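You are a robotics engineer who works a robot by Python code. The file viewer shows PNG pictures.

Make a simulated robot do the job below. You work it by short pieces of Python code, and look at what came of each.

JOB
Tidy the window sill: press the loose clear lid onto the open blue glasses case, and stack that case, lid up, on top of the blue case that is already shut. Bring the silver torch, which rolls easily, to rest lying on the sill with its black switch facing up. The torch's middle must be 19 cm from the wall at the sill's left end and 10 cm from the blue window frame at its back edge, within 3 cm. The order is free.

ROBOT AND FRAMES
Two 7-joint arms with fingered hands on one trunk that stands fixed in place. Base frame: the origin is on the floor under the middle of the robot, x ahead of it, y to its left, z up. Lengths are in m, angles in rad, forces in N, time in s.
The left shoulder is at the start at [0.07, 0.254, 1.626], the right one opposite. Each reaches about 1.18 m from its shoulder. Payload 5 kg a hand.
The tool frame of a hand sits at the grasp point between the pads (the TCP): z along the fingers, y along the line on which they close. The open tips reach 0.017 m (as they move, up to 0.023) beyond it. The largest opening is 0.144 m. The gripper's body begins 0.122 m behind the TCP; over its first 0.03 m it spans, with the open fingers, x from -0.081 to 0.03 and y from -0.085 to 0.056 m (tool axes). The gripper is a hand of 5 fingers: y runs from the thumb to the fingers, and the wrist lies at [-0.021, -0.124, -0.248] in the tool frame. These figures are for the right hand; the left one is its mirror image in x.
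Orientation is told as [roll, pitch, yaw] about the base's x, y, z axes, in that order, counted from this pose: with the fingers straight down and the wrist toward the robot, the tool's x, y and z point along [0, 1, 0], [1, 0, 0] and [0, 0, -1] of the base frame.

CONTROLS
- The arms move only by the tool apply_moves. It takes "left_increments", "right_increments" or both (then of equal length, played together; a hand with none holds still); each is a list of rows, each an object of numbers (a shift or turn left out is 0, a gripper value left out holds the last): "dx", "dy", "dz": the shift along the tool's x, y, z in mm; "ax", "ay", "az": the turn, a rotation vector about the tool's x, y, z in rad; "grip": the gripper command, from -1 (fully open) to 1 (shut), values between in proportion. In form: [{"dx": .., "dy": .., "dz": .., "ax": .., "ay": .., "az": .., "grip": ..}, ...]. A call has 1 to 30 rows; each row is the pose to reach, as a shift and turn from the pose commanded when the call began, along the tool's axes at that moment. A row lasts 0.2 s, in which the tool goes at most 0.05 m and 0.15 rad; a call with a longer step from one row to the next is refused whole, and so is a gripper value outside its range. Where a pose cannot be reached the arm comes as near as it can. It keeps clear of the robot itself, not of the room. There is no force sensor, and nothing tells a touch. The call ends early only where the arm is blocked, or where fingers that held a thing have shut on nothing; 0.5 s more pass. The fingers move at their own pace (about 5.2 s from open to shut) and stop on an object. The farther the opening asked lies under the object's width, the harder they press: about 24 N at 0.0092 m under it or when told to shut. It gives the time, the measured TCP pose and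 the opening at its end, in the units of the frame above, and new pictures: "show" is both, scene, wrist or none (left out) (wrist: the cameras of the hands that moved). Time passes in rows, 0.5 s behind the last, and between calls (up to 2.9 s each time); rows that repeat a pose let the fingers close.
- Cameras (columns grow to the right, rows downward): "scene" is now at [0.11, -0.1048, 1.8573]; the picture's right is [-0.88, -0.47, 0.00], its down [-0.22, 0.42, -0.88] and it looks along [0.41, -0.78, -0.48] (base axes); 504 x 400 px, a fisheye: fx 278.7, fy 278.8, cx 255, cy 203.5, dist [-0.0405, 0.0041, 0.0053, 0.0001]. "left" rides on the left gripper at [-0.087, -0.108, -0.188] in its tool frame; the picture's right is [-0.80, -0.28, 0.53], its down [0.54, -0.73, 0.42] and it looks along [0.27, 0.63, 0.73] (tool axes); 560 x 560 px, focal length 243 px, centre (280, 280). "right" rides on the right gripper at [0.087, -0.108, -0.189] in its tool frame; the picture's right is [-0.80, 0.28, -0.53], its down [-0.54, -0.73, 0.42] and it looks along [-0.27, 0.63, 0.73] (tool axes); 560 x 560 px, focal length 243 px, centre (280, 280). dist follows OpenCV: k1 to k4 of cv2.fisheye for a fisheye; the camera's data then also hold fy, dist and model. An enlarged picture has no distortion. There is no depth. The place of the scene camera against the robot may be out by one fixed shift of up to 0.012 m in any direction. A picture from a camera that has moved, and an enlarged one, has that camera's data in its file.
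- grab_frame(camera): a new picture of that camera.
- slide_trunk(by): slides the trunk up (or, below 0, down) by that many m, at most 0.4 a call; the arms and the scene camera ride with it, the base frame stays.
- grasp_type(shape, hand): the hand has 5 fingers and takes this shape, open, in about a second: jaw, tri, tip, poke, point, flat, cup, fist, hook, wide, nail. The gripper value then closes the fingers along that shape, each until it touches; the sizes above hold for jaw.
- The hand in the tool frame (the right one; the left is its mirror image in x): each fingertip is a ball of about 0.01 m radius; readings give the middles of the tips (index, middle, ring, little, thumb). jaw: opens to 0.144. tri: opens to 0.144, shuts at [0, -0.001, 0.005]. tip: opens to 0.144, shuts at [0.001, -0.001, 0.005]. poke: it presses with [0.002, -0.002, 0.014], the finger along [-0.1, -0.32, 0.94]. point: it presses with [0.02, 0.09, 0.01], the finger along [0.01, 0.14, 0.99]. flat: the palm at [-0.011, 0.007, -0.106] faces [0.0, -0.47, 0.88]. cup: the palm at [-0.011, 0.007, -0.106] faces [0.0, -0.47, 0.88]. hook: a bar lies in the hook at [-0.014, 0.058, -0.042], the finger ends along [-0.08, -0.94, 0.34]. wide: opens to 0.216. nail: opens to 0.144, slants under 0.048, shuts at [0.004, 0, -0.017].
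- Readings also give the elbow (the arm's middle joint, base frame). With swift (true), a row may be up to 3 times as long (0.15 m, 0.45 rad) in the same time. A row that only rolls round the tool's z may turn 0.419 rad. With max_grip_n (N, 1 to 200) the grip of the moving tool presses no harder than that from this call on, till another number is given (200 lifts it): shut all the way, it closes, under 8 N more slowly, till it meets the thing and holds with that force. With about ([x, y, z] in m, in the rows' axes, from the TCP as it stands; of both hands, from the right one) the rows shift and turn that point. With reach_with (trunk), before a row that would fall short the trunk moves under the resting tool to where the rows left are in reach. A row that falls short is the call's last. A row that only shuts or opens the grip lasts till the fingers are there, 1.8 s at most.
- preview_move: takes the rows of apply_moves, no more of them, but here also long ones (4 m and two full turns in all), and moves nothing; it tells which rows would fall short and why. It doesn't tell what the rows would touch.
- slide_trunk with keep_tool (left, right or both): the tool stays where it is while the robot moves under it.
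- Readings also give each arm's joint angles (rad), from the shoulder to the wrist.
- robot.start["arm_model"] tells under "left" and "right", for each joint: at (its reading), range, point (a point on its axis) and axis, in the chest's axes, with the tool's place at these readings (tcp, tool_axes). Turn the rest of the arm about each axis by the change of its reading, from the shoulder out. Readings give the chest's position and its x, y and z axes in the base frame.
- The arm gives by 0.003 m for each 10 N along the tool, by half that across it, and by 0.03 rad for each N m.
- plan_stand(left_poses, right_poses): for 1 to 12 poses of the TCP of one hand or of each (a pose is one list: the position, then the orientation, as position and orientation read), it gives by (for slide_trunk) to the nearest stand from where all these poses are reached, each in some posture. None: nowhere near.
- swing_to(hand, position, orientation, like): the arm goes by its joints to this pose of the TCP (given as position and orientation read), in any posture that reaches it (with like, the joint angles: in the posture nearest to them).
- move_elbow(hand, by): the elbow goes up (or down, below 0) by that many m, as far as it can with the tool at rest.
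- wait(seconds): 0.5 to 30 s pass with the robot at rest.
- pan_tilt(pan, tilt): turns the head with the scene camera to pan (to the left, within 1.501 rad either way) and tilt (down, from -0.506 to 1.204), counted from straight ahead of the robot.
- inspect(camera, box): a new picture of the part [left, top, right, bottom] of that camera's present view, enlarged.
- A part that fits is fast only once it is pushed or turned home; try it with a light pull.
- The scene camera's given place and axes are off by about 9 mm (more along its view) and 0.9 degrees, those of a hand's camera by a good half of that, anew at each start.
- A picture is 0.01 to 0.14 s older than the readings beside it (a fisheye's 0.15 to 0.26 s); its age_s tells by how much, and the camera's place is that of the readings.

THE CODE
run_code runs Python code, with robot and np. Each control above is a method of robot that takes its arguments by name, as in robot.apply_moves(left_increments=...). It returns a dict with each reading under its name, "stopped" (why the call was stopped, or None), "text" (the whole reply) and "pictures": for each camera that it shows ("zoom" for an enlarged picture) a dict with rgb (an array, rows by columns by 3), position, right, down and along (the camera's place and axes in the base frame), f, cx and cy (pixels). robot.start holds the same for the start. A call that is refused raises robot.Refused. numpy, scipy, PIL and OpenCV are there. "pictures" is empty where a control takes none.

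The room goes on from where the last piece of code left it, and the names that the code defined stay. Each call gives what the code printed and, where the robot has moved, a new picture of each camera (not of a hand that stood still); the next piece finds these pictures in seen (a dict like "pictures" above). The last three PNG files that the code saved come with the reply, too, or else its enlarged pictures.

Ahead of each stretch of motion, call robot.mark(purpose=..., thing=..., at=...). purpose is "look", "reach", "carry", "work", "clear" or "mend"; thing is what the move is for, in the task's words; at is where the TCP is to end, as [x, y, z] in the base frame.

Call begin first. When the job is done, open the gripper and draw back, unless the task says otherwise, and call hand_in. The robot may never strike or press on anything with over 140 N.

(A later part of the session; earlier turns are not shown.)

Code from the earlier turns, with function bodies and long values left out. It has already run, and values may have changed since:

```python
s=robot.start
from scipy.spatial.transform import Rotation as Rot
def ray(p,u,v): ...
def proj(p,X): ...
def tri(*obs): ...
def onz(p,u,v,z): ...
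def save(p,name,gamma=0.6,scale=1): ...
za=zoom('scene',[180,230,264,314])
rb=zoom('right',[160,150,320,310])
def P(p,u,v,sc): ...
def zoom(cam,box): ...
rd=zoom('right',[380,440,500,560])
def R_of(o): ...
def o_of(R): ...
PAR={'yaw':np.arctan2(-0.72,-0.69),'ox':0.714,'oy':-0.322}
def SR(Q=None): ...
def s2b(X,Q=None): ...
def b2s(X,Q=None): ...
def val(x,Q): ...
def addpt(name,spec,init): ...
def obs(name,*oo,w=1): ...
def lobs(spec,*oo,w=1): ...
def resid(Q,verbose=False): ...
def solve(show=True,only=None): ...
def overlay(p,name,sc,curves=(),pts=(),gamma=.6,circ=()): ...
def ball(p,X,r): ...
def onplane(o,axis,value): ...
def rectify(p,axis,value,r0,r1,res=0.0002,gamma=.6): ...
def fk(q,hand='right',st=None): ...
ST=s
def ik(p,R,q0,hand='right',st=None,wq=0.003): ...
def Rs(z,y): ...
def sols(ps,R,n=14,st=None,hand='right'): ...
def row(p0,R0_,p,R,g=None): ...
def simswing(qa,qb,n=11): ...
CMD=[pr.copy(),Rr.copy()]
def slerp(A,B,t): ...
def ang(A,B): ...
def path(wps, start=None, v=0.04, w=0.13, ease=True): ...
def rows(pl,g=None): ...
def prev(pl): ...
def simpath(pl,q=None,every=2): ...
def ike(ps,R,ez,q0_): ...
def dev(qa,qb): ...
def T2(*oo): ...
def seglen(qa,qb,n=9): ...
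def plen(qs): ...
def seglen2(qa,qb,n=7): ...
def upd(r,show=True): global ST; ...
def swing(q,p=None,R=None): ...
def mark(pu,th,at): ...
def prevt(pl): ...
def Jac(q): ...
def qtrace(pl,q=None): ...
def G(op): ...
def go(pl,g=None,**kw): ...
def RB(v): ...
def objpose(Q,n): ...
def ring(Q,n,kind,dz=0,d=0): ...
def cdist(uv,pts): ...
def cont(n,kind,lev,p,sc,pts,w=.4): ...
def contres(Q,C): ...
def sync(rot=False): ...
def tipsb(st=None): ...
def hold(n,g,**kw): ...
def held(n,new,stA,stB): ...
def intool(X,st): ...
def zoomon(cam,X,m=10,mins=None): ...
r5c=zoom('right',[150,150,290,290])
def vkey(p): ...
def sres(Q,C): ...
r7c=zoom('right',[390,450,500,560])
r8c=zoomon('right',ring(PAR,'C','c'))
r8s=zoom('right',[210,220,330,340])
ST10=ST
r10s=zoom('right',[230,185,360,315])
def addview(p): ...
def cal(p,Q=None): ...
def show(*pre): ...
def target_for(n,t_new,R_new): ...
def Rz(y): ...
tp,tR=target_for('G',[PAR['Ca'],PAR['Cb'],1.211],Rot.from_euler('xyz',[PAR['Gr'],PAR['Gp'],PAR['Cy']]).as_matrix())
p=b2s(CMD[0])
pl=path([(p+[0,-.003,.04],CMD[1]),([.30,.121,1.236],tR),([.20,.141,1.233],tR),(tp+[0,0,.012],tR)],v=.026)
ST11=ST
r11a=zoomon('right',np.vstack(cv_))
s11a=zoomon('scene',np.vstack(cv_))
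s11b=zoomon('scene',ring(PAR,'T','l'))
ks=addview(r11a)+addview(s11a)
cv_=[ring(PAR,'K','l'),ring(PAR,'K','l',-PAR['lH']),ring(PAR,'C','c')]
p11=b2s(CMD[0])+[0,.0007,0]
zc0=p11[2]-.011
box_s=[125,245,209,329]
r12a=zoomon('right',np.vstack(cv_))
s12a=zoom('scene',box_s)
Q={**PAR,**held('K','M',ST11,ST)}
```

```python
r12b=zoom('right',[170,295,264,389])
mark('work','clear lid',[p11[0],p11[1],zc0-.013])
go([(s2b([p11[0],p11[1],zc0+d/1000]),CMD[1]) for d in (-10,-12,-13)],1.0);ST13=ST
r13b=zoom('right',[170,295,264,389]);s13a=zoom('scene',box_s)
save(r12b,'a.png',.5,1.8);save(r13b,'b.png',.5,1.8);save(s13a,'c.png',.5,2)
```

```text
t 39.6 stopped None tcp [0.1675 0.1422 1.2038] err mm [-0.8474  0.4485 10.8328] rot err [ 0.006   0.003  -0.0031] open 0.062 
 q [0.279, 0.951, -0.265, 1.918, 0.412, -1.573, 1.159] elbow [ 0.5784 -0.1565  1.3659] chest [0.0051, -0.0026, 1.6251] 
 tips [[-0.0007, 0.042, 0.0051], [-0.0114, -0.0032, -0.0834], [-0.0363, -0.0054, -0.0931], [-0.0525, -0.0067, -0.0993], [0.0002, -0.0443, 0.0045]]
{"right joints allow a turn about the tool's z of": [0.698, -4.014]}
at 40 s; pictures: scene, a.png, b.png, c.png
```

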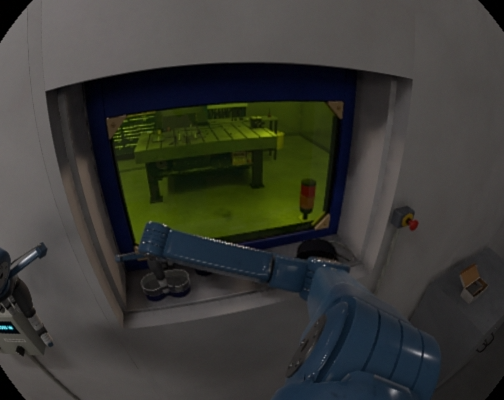

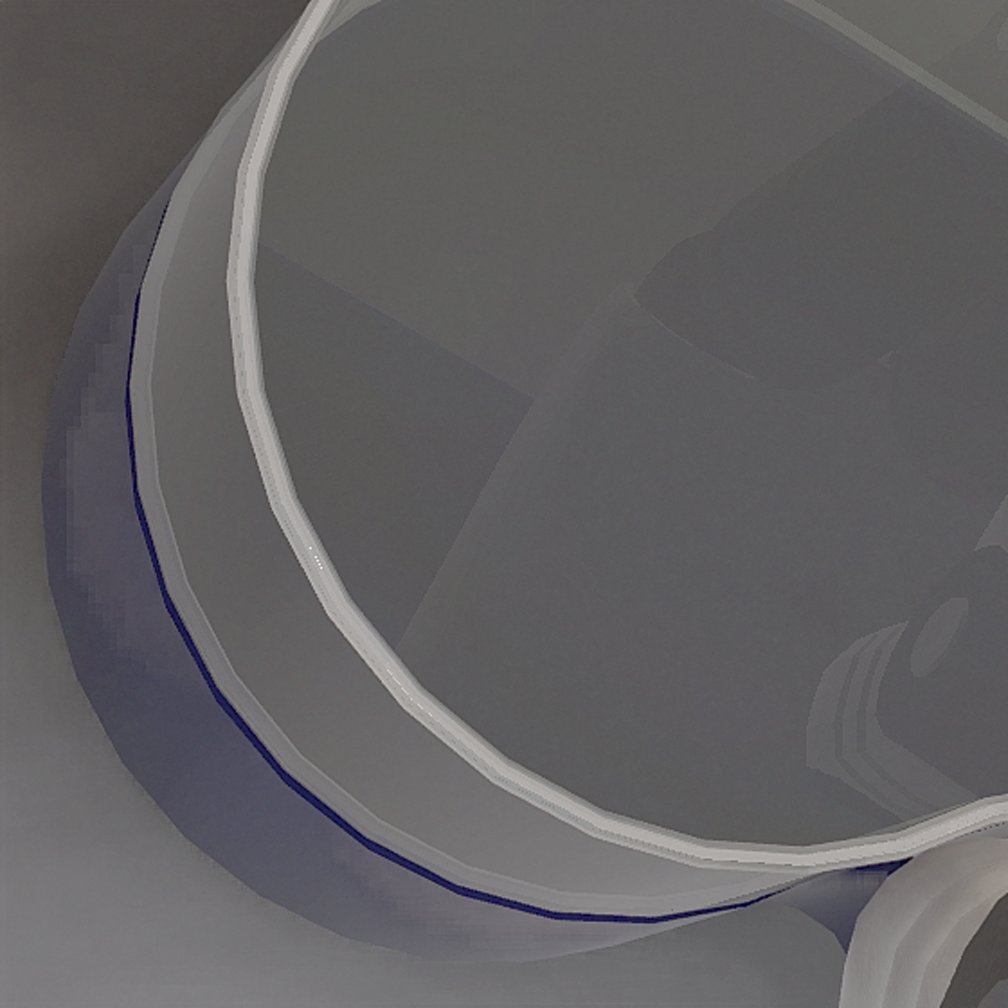

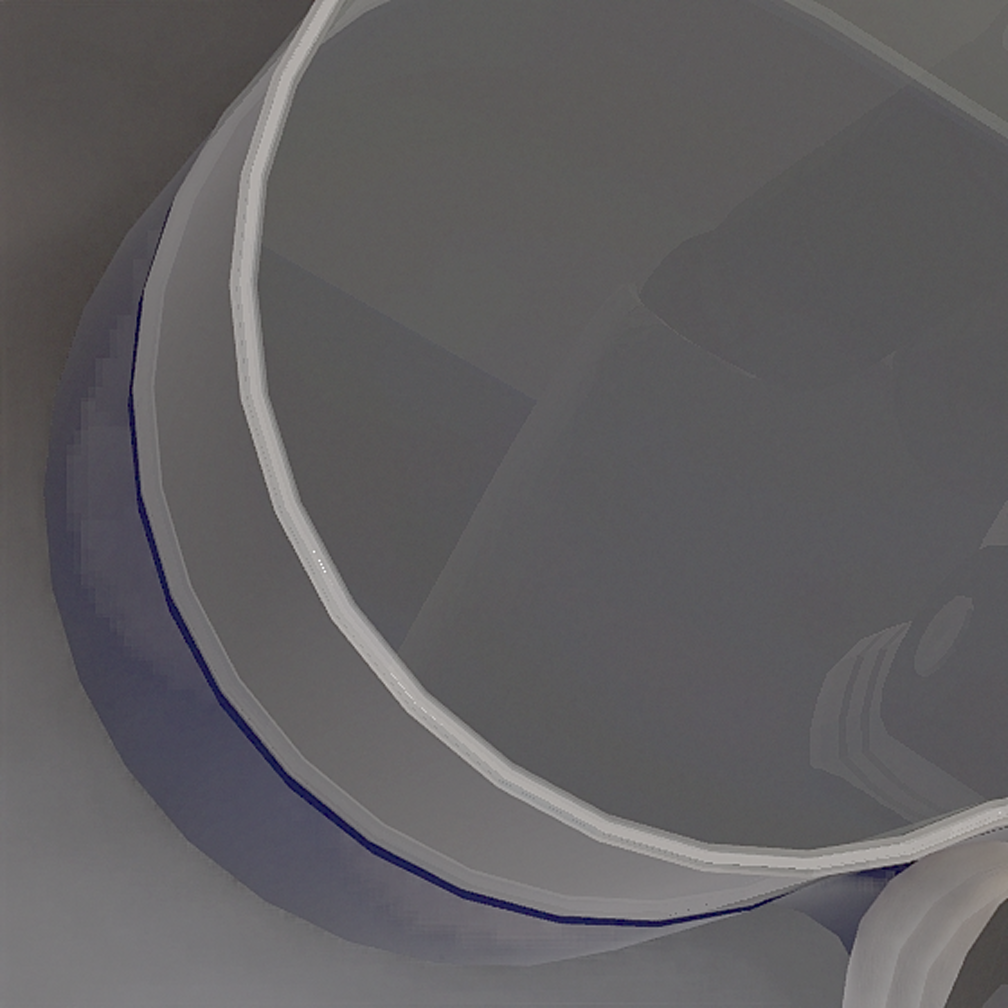

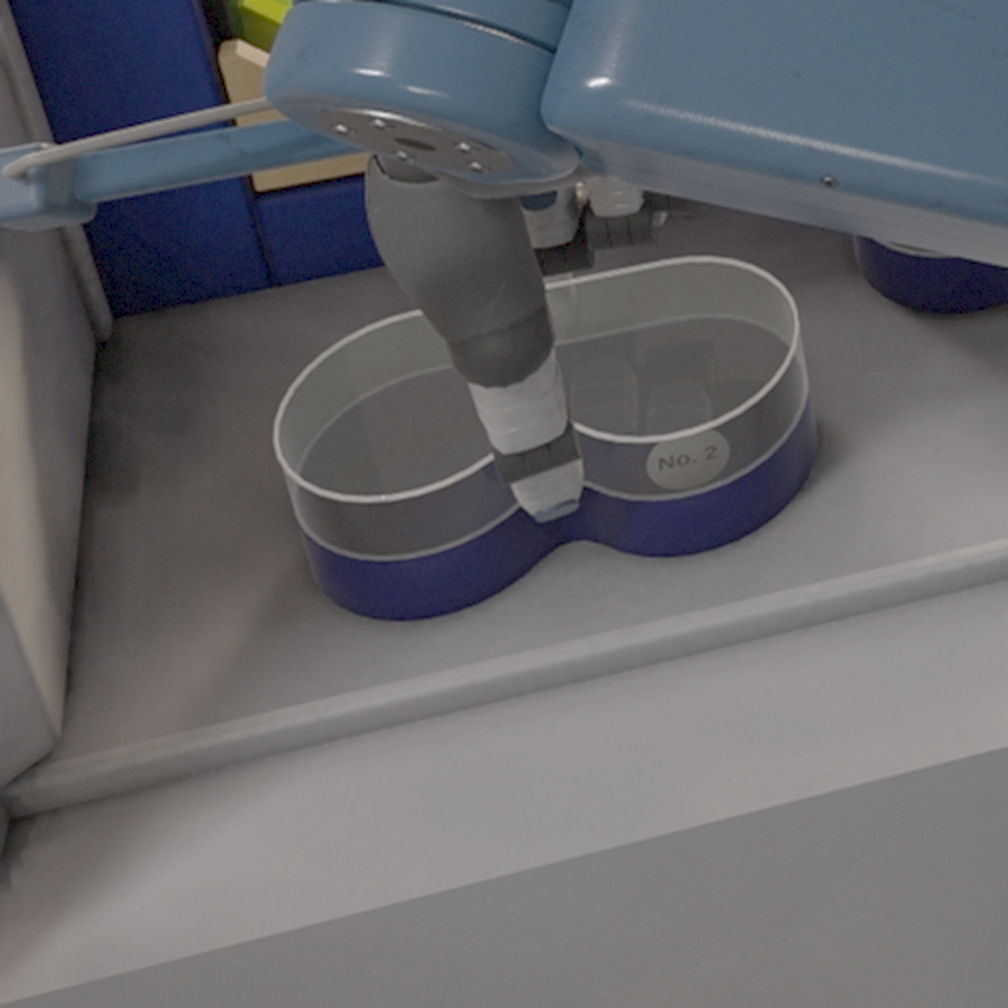

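```python
mark('work','clear lid',[p11[0],p11[1],zc0+.008])
go([(s2b([p11[0],p11[1],zc0+d/1000]),CMD[1]) for d in (-8,-2,3,8)],1.0);ST14=ST
r14b=zoom('right',[170,295,264,389]);s14a=zoom('scene',box_s);r14c=zoom('right',[370,350,464,444])
save(r14b,'a.png',.5,1.8);save(s14a,'b.png',.5,2);save(r14c,'c.png',.45,1.8)
```

```text
t 41.0 stopped None tcp [0.1685 0.1427 1.2145] err mm [0.1423 1.0147 0.5328] rot err [ 0.002  -0.001  -0.0021] open 0.0616 
 q [0.288, 0.956, -0.258, 1.936, 0.424, -1.597, 1.155] elbow [ 0.5812 -0.1536  1.3666] chest [0.008, -0.0045, 1.6254] 
 tips [[0.0001, 0.0418, 0.0054], [-0.0114, -0.0032, -0.0834], [-0.0363, -0.0054, -0.0931], [-0.0525, -0.0067, -0.0993], [0.0002, -0.0443, 0.0045]]
{"right joints allow a turn about the tool's z of": [1.745, -4.014]}
at 41 s; pictures: scene, right, a.png, b.png, c.png
```

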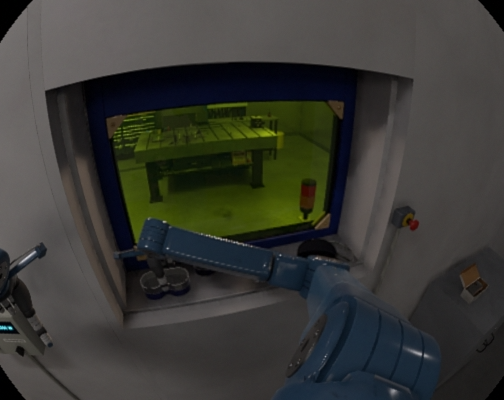

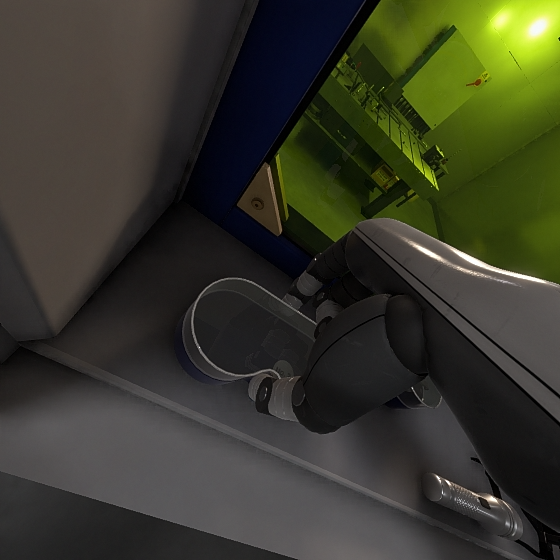

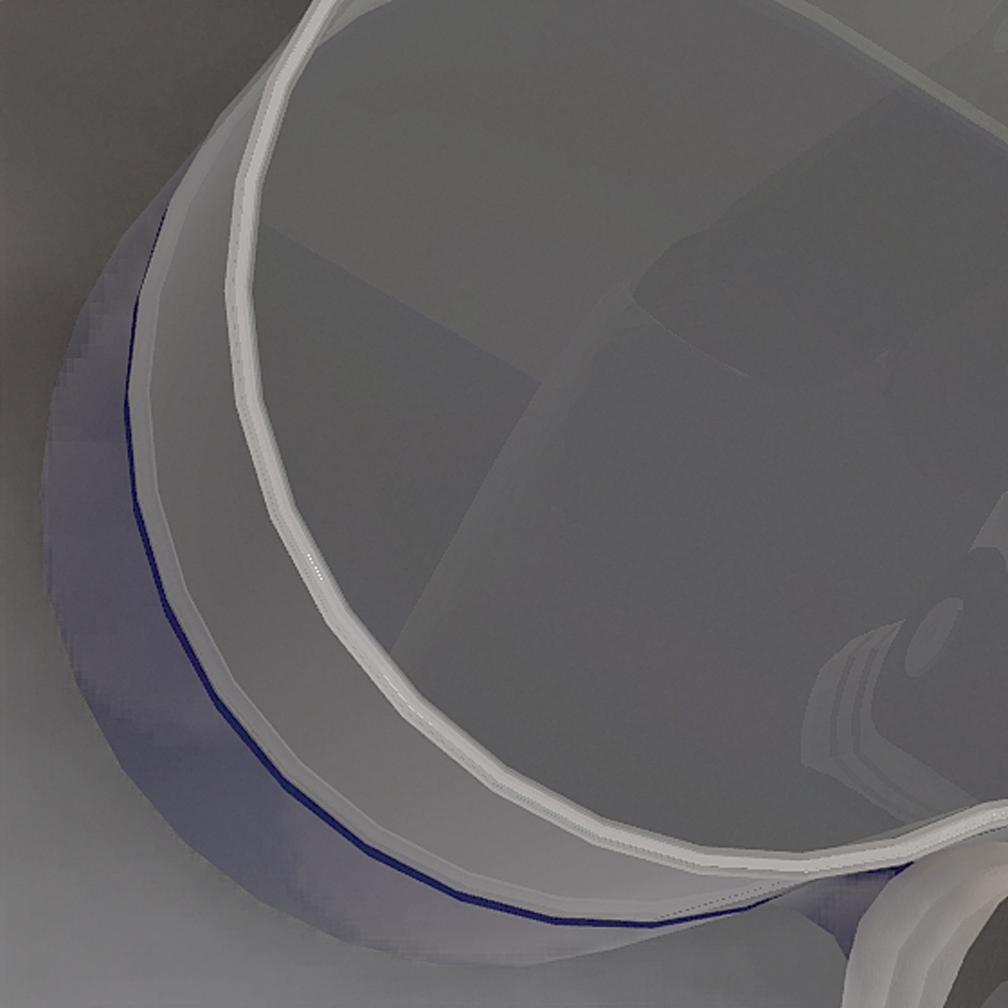

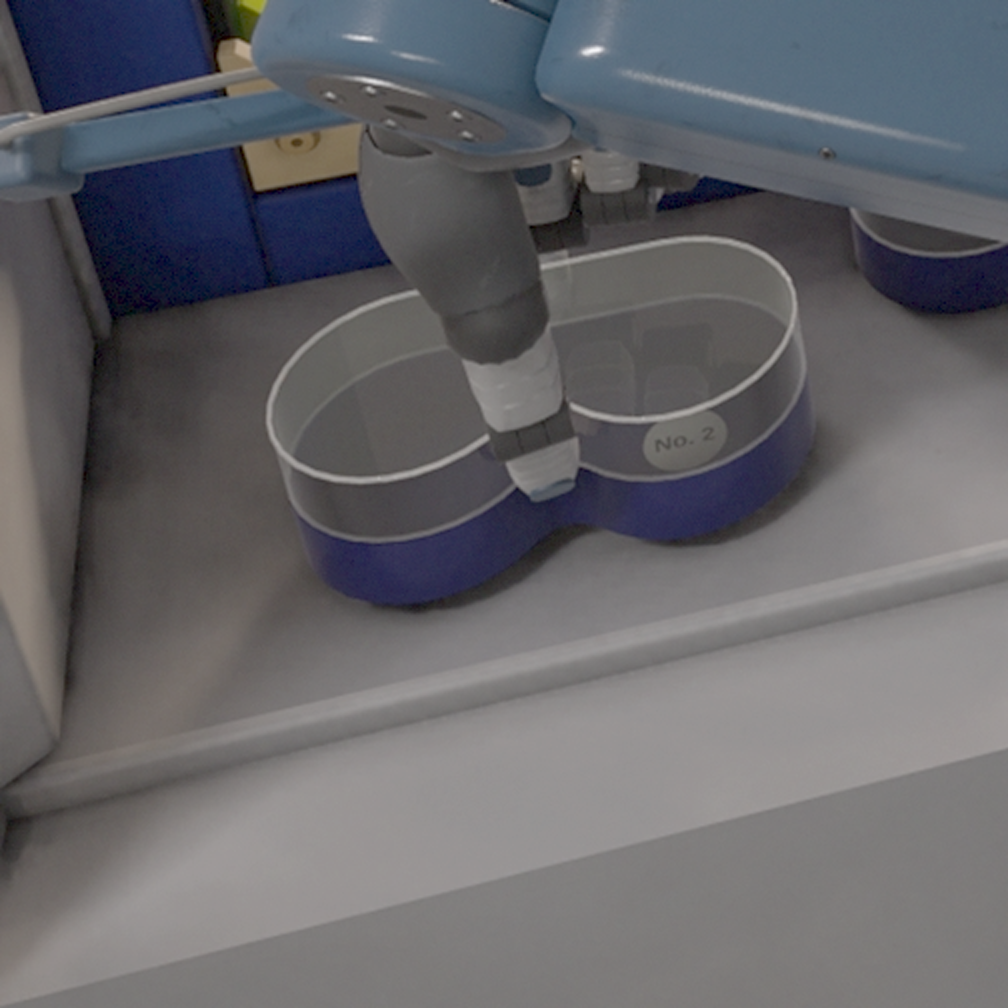

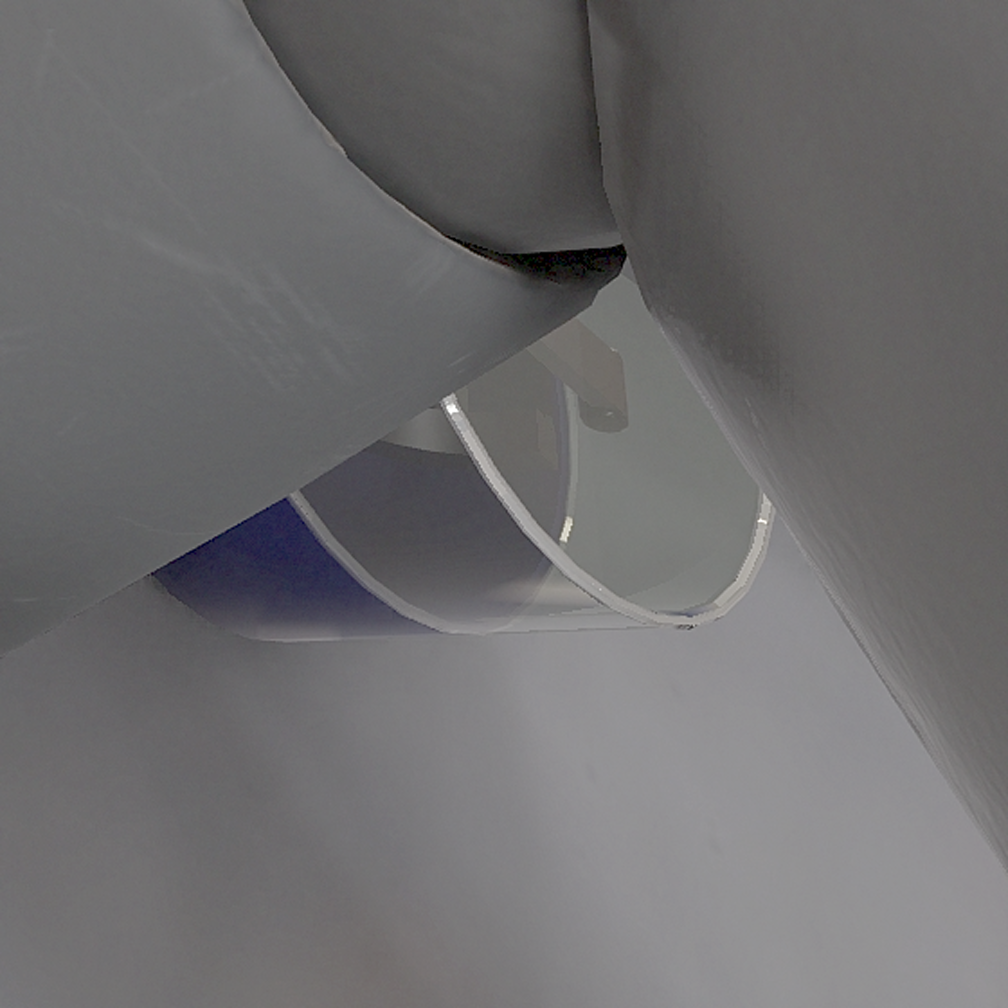

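```python
ks=addview(r14c)+addview(s14a)
PAR.update(Ua=.359,Ub=.22,Uz=PAR['Sz'],Uy=-.03)
cont('U','l',0,r14c,1.8,[(445,415),(520,528),(610,605),(685,628),(745,585),(773,520)],.3)
cont('U','l',1,r14c,1.8,[(290,502),(350,572),(430,626),(578,450)],.3)
cont('U','l',1,s11b,2,[(283,600),(320,632),(390,648),(460,638)],.3)
cont('U','l',1,s14a,2,[(850,212),(885,246),(950,255)],.3)
cont('U','c',2.02,s11b,2,[(310,685),(395,714),(480,695),(530,660),(650,668)],.25)
PAR.update(bg=.285,zg=1.2)
lobs((None,'bg','zg'),P(r10s,412,2,1.8),P(r10s,885,383,1.8),P(r8s,515,2,1.8),P(r8s,885,282,1.8),P(za,800,127,2),P(rd,290,320,1.8),w=.4)
solve(show=False,only=ks+['Ua','Ub','Uy','bg','zg']);show('U','bg','zg')
print('beige back',T2(P(r5c,932,652,1.8),P(r8c,677,61,1.8),P(rb,878,443,1.8)),'front',T2(P(r5c,918,682,1.8),P(r8c,659,72,1.8),P(rb,863,445,1.8)))
print('yellow front',T2(P(r5c,968,570,1.8),P(r8c,723,32,1.8),P(rb,917,445,1.8)))
capt=[intool(s2b([PAR[n+'_'+k] for k in 'abz']),s) for n in('cap3','cap4')];print('caps in tool, jaw open',capt,s['right_fingertips'][0])
for (u,v),x in (((487,773),capt[0][0]-.007),((643,598),capt[1][0]-.004)):
    o,d=ray(cal(r10s),*P(r10s,u,v,1.8)[1:]);o=intool(o,ST10);d=d@R_of(ST10['right_orientation']);print([ (o+d*(xx-o[0])/d[0]).round(4) for xx in (x-.002,x,x+.002)])
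o,d=ray(cal(r11a),*P(r11a,817,240,1.8)[1:]);o=intool(o,ST11);d=d@R_of(ST11['right_orientation']);print('middle PIP',[ (o+d*(xx-o[0])/d[0]).round(4) for xx in (-.002,.001,.004)])
```

```text
frontcorner scene [-0.5651  1.9331]
seam scene [ 2.4845 -0.7498]
seam right [-1.6424 -0.5107]
seam2 scene [-1.6056  0.9408]
frontcorner2 scene [-0.7099  1.5294]
(None, 'bg', 'zg') right 228.66666666666666 0.8888888888888888 1.6619635072923047
(None, 'bg', 'zg') right 491.44444444444446 212.55555555555554 -2.0011010444389115
fix right [-0.5462 -0.131 ]
fix right [-0.1888  0.1723]
fix right [-0.6654  0.13  ]
fix right [ 0.5847 -0.2668]
fix scene [-0.3215 -0.0323]
fix scene [ 0.2053 -0.3279]
fix scene [-0.3112  0.2211]
fix scene [ 0.4752 -0.4852]
fix scene [-0.1751 -0.3706]
cost 85.10055490328831 635
{'Ua': 0.3585, 'Ub': 0.2191, 'Uz': 1.2115, 'Uy': -0.0721, 'bg': 0.2904, 'zg': 1.1996}
beige back (array([0.1283, 0.2817, 1.2067]), [0.0001, 0.0003, 0.0002]) front (array([0.1284, 0.2743, 1.2057]), [0.0007, 0.0004, 0.0005])
yellow front (array([0.1281, 0.3046, 1.2067]), [0.0006, 0.0004, 0.0007])
caps in tool, jaw open [array([ 0.0199,  0.0734, -0.0164]), array([ 0.0225,  0.0619, -0.0502])] [0.0093, 0.0811, 0.0051]
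[array([ 0.0109,  0.0567, -0.0129]), array([ 0.0129,  0.0528, -0.0172]), array([ 0.0149,  0.0489, -0.0215])]
[array([ 0.0165,  0.0601, -0.0506]), array([ 0.0185,  0.0559, -0.0543]), array([ 0.0205,  0.0516, -0.0579])]
middle PIP [array([-0.002 ,  0.0318, -0.0456]), array([ 0.001 ,  0.0275, -0.0501]), array([ 0.004 ,  0.0233, -0.0546])]
at 41 s; pictures: none, as the robot has not moved
```

```python
PAR.update(Ma=.1685,Mb=.136,Mz=PAR['Sz']+.0088,Mr=0.,Mp=0.,My=.0138)
tp,tR=target_for('M',[PAR['Ua'],PAR['Ub']-.012,PAR['Sz']+.0562],Rz(PAR['Uy']));print(tp)
mark('carry','closed blue glasses case',tp);p=b2s(CMD[0])
pl=path([([.19,.145,1.268],CMD[1]),([.28,.18,1.288],slerp(CMD[1],tR,.6)),(tp+[0,0,.012],tR)],v=.024);print(len(pl),prevt(pl))
go(pl,1.0);ST15=ST
PAR.update(held('M','N',ST14,ST15))
cv_=[ring(PAR,'N','l'),ring(PAR,'N','c',-.055),ring(PAR,'U','l'),ring(PAR,'U','c',-.055)]
r15a=zoomon('right',np.vstack(cv_));s15a=zoomon('scene',np.vstack(cv_));r15b=zoom('right',[250,190,390,330])
save(r15a,'a.png',.45,1.8);overlay(s15a,'b.png',2,cv_,gamma=.5);save(r15b,'c.png',.45,1.8)
```

```text
[0.3589 0.2128 1.2614]
12 every row is in reach
t 43.8 stopped None tcp [0.3589 0.2123 1.2719] err mm [ 0.0022 -0.4472 -1.4672] rot err [-0.0028  0.0023  0.0018] open 0.0616 
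 q [-0.188, 1.159, 0.311, 1.885, 0.658, -1.442, 1.018] elbow [ 0.6993 -0.1898  1.445 ] chest [0.0064, -0.0063, 1.6256] 
 tips [[0.0001, 0.0418, 0.0054], [-0.0114, -0.0032, -0.0834], [-0.0363, -0.0054, -0.0931], [-0.0525, -0.0067, -0.0993], [-0.0006, -0.0434, 0.0042]]
{"right joints allow a turn about the tool's z of": [2.094, -3.665]}
at 44 s; pictures: scene, right, a.png, b.png, c.png
```

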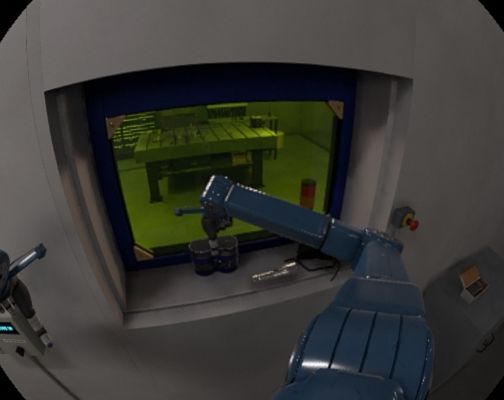

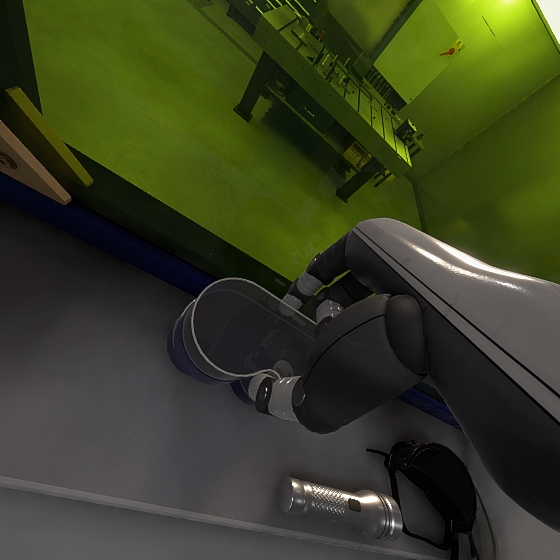

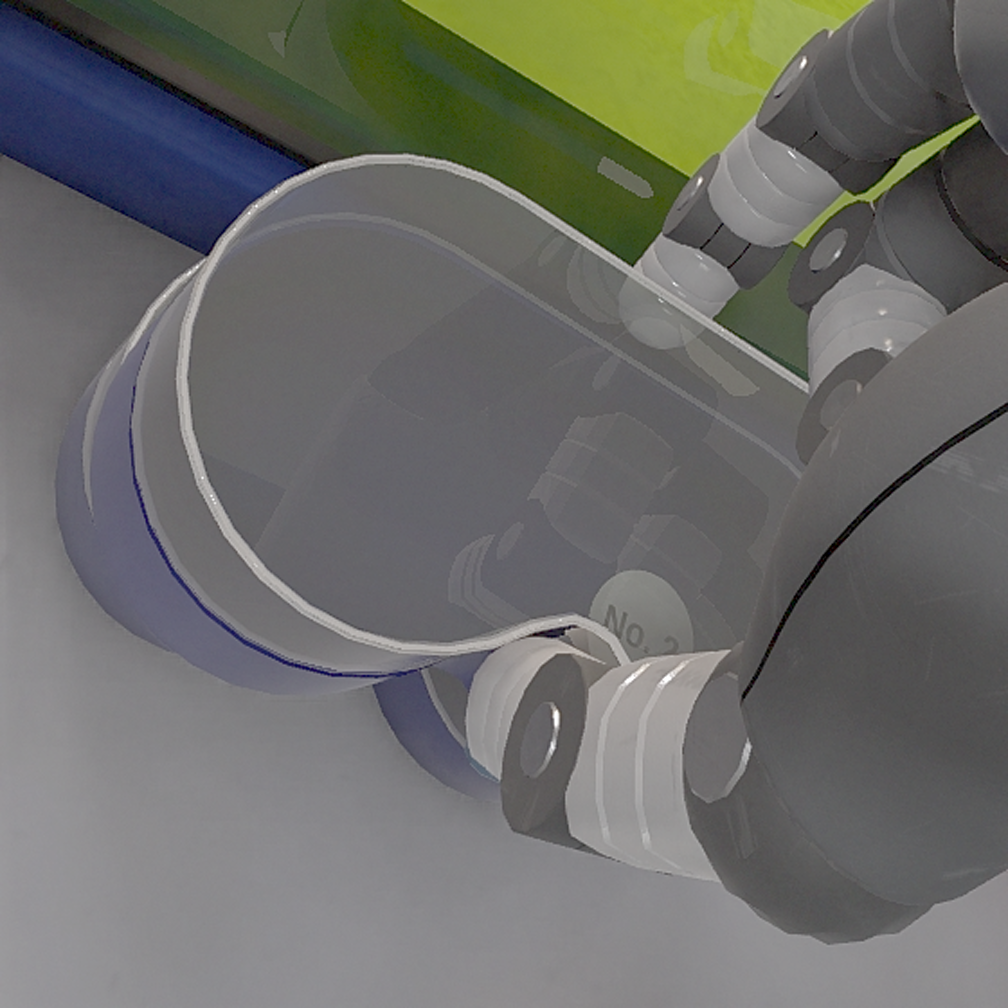

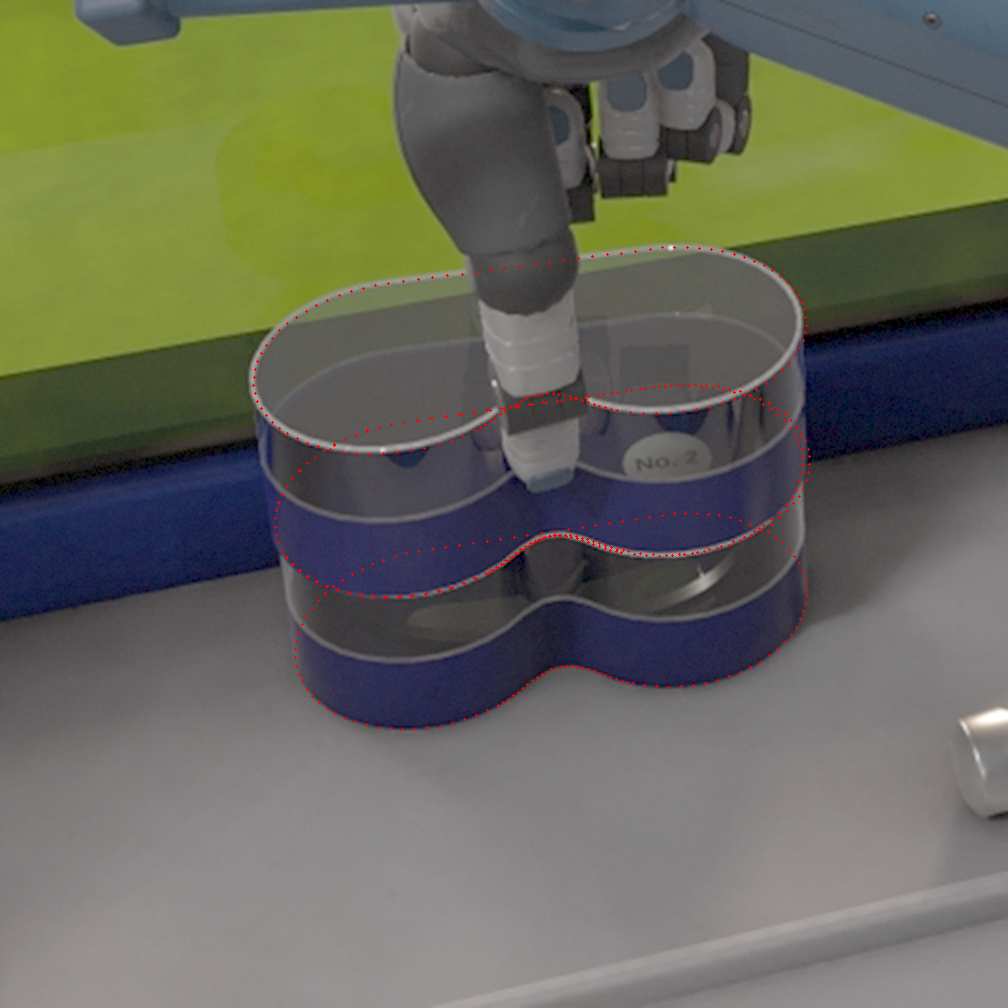

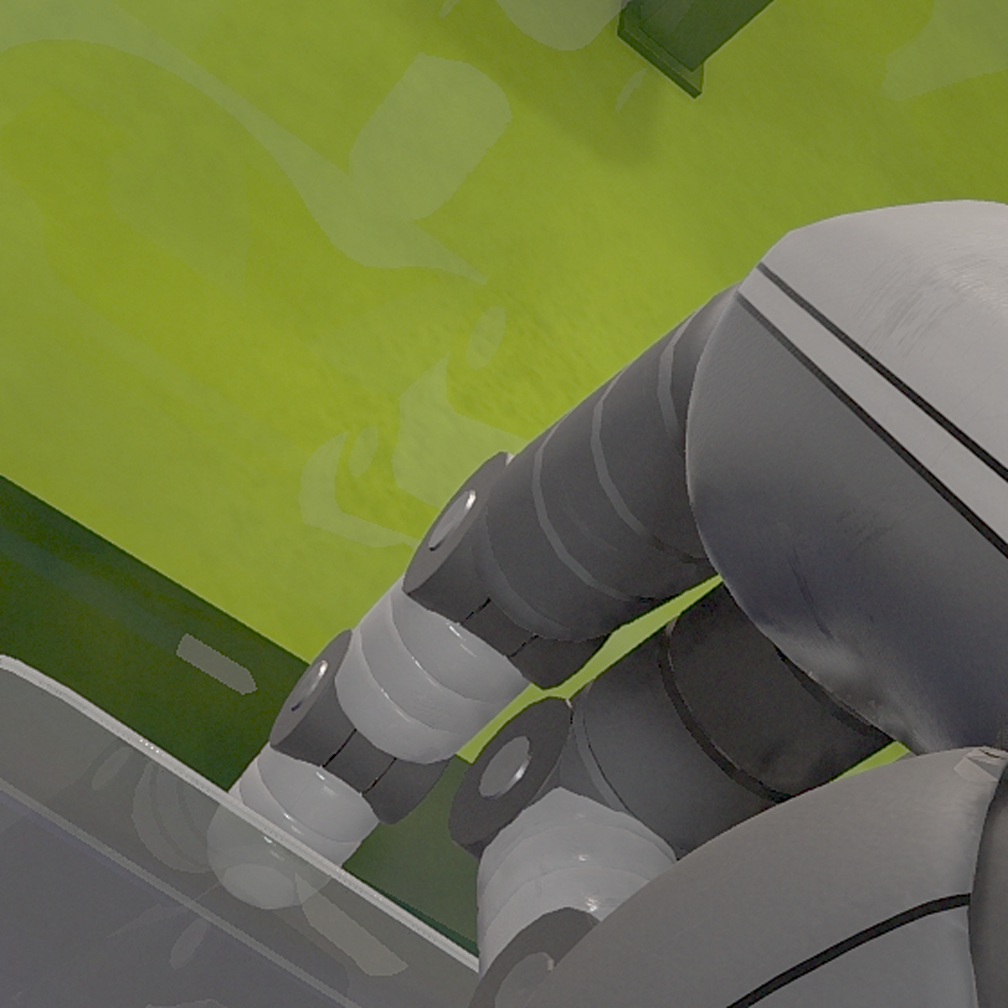

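```python
def sray(o_):
    c,d=ray(cal(o_[0]),o_[1],o_[2]);return b2s(c),d@SR()[0]
for real,refl,xs in (((310,686),(363,450),(.011,.013)),((452,520),(486,335),(.0165,.0185))):
    for x in xs:
        o,d=ray(cal(r15b),*P(r15b,*real,1.8)[1:]);ot=intool(o,ST15);dt=d@R_of(ST15['right_orientation']);X=b2s(o+d*(x-ot[0])/dt[0])
        c,e=sray(P(r15b,*refl,1.8));t=((X-c)[[0,2]]@e[[0,2]])/(e[[0,2]]@e[[0,2]]);Y=c+t*e;print(X,Y,'mirror',(X[1]+Y[1])/2)
r15t=zoom('right',[270,430,410,560]);s15t=zoom('scene',[235,232,319,316]);save(r15t,'a.png',.6,1.8);save(s15t,'b.png',.6,2);save(r7c,'c.png',.6,1.8)
```

```text
[0.3525 0.2667 1.2867] [0.3521 0.3143 1.2865] mirror 0.290517288750916
[0.3502 0.2631 1.291 ] [0.3498 0.3095 1.2908] mirror 0.28630942160307304
[0.3475 0.2722 1.3227] [0.3474 0.308  1.3226] mirror 0.29010307177324224
[0.3452 0.2682 1.3263] [0.3451 0.303  1.3262] mirror 0.28560290695797286
at 44 s; pictures: a.png, b.png, c.png
```

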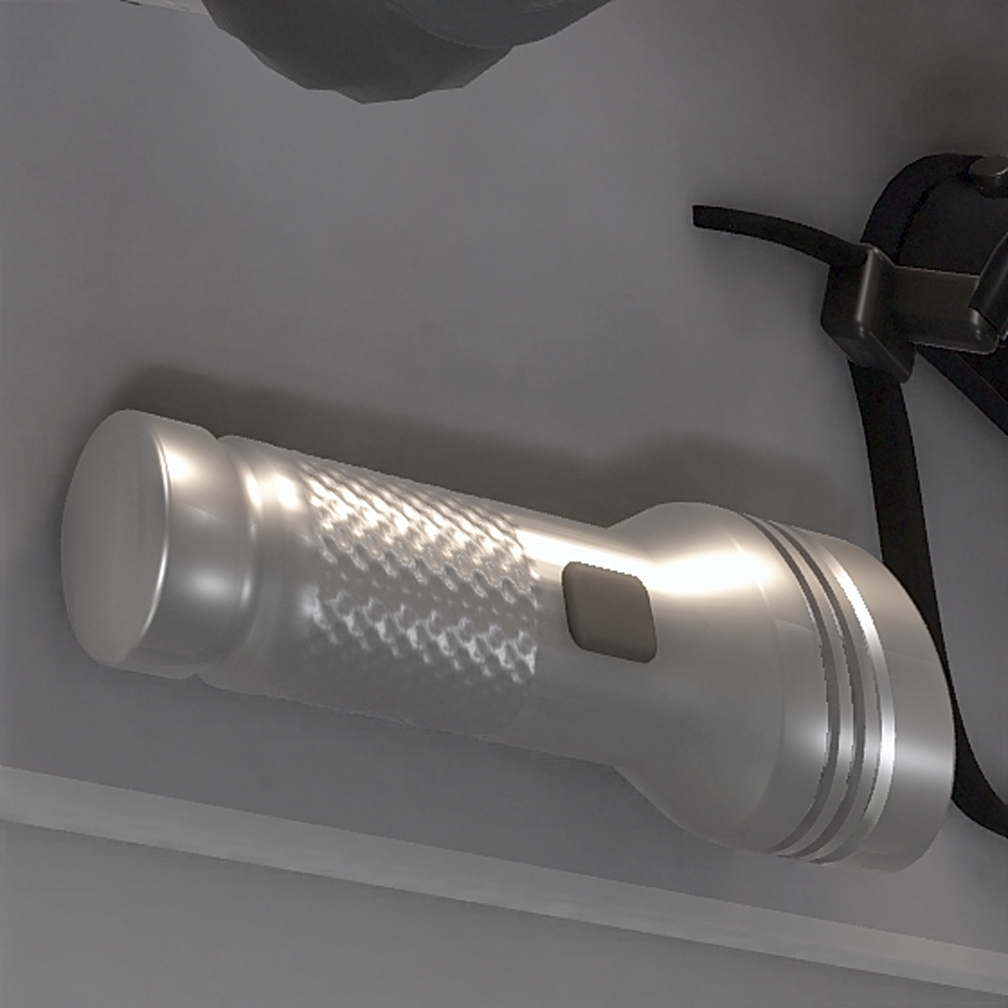

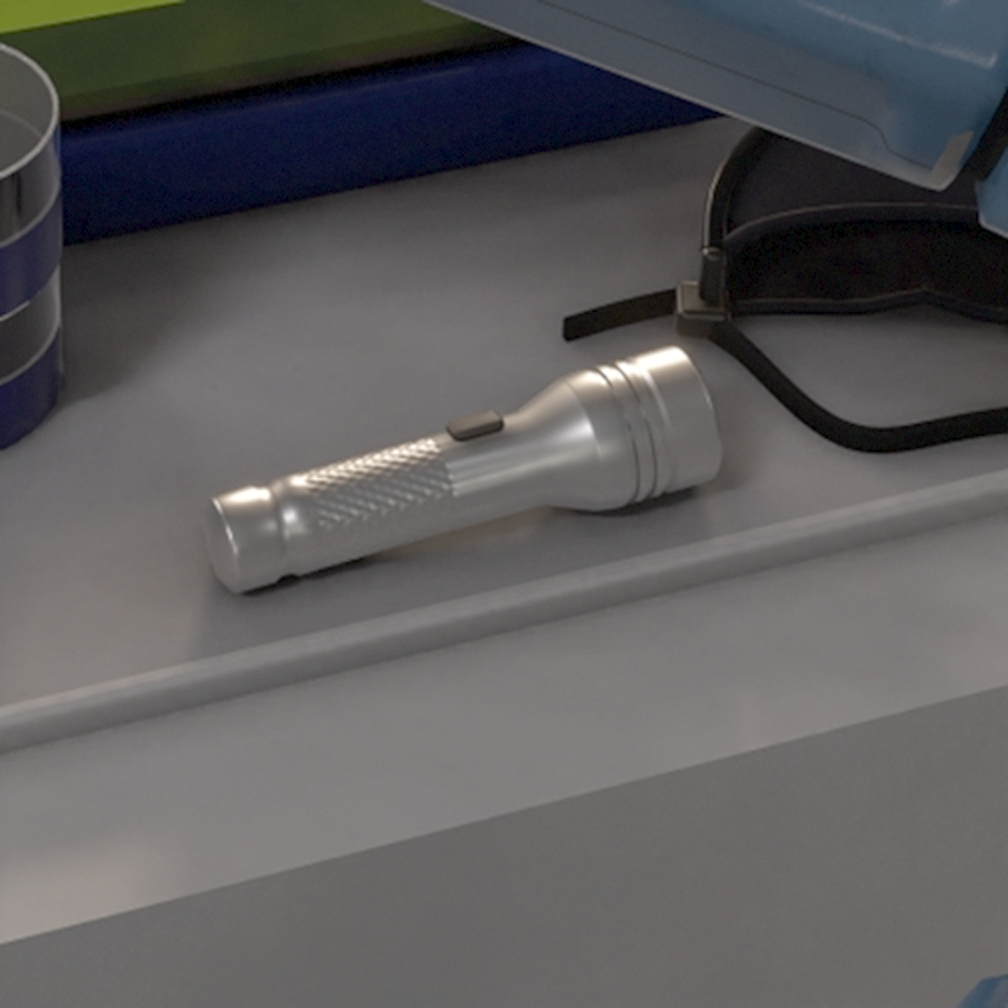

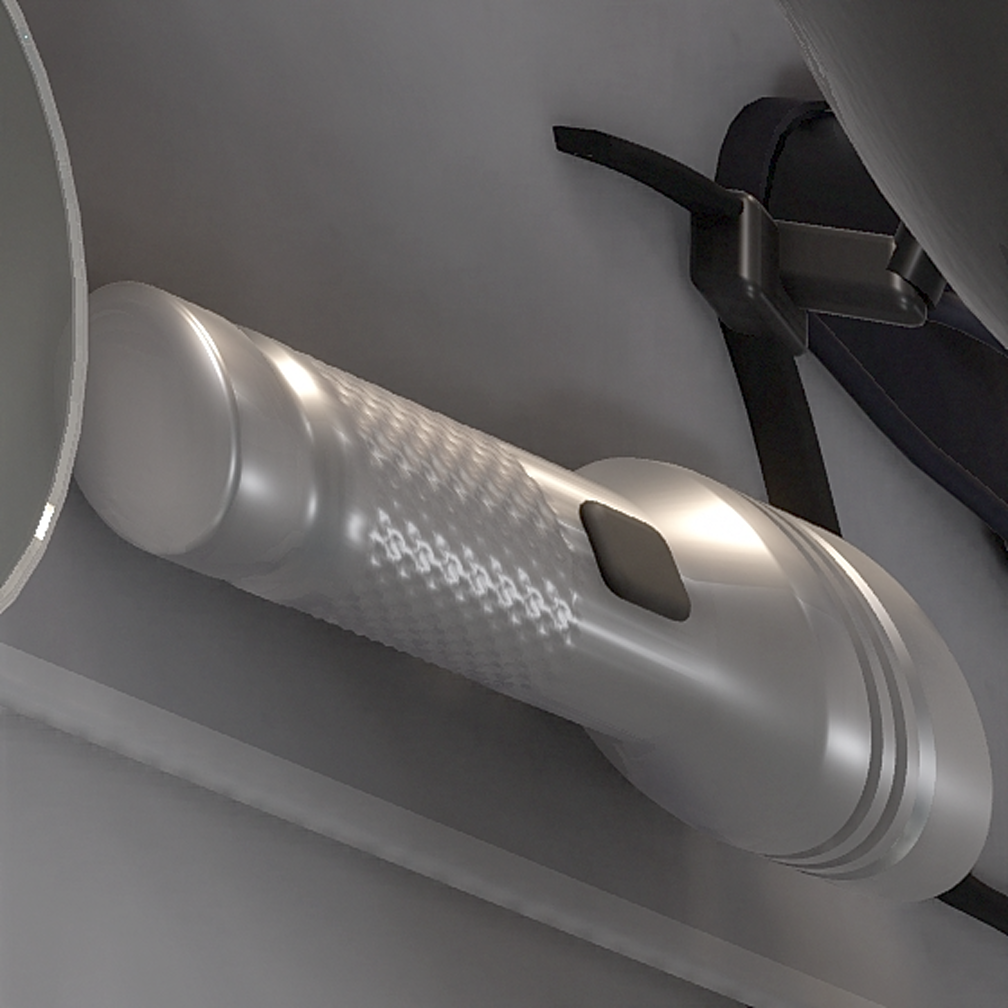

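```python
p=b2s(CMD[0]);tp=p+[0.0003,.002,-.0125];mark('carry','closed blue glasses case',tp)
go([(s2b(p+(tp-p)*f),CMD[1]) for f in (.25,.6,.85,1)],1.0);ST16=ST
r16a=zoom('right',[170,295,264,389]);s16a=zoomon('scene',np.vstack(cv_))
save(r16a,'a.png',.45,1.8);save(s16a,'b.png',.5,2)
```

```text
t 44.8 stopped None tcp [0.359  0.2139 1.2612] err mm [-0.1571 -0.8915  0.3328] rot err [ 0.0008 -0.0021  0.0008] open 0.0616 
 q [-0.183, 1.152, 0.291, 1.873, 0.644, -1.426, 1.019] elbow [ 0.6958 -0.1945  1.4416] chest [0.0078, -0.0041, 1.6257] 
 tips [[0.0001, 0.0418, 0.0054], [-0.0114, -0.0032, -0.0834], [-0.0363, -0.0054, -0.0931], [-0.0525, -0.0067, -0.0993], [-0.0006, -0.0434, 0.0042]]
{"right joints allow a turn about the tool's z of": [2.094, -3.665]}
at 45 s; pictures: scene, right, a.png, b.png
```

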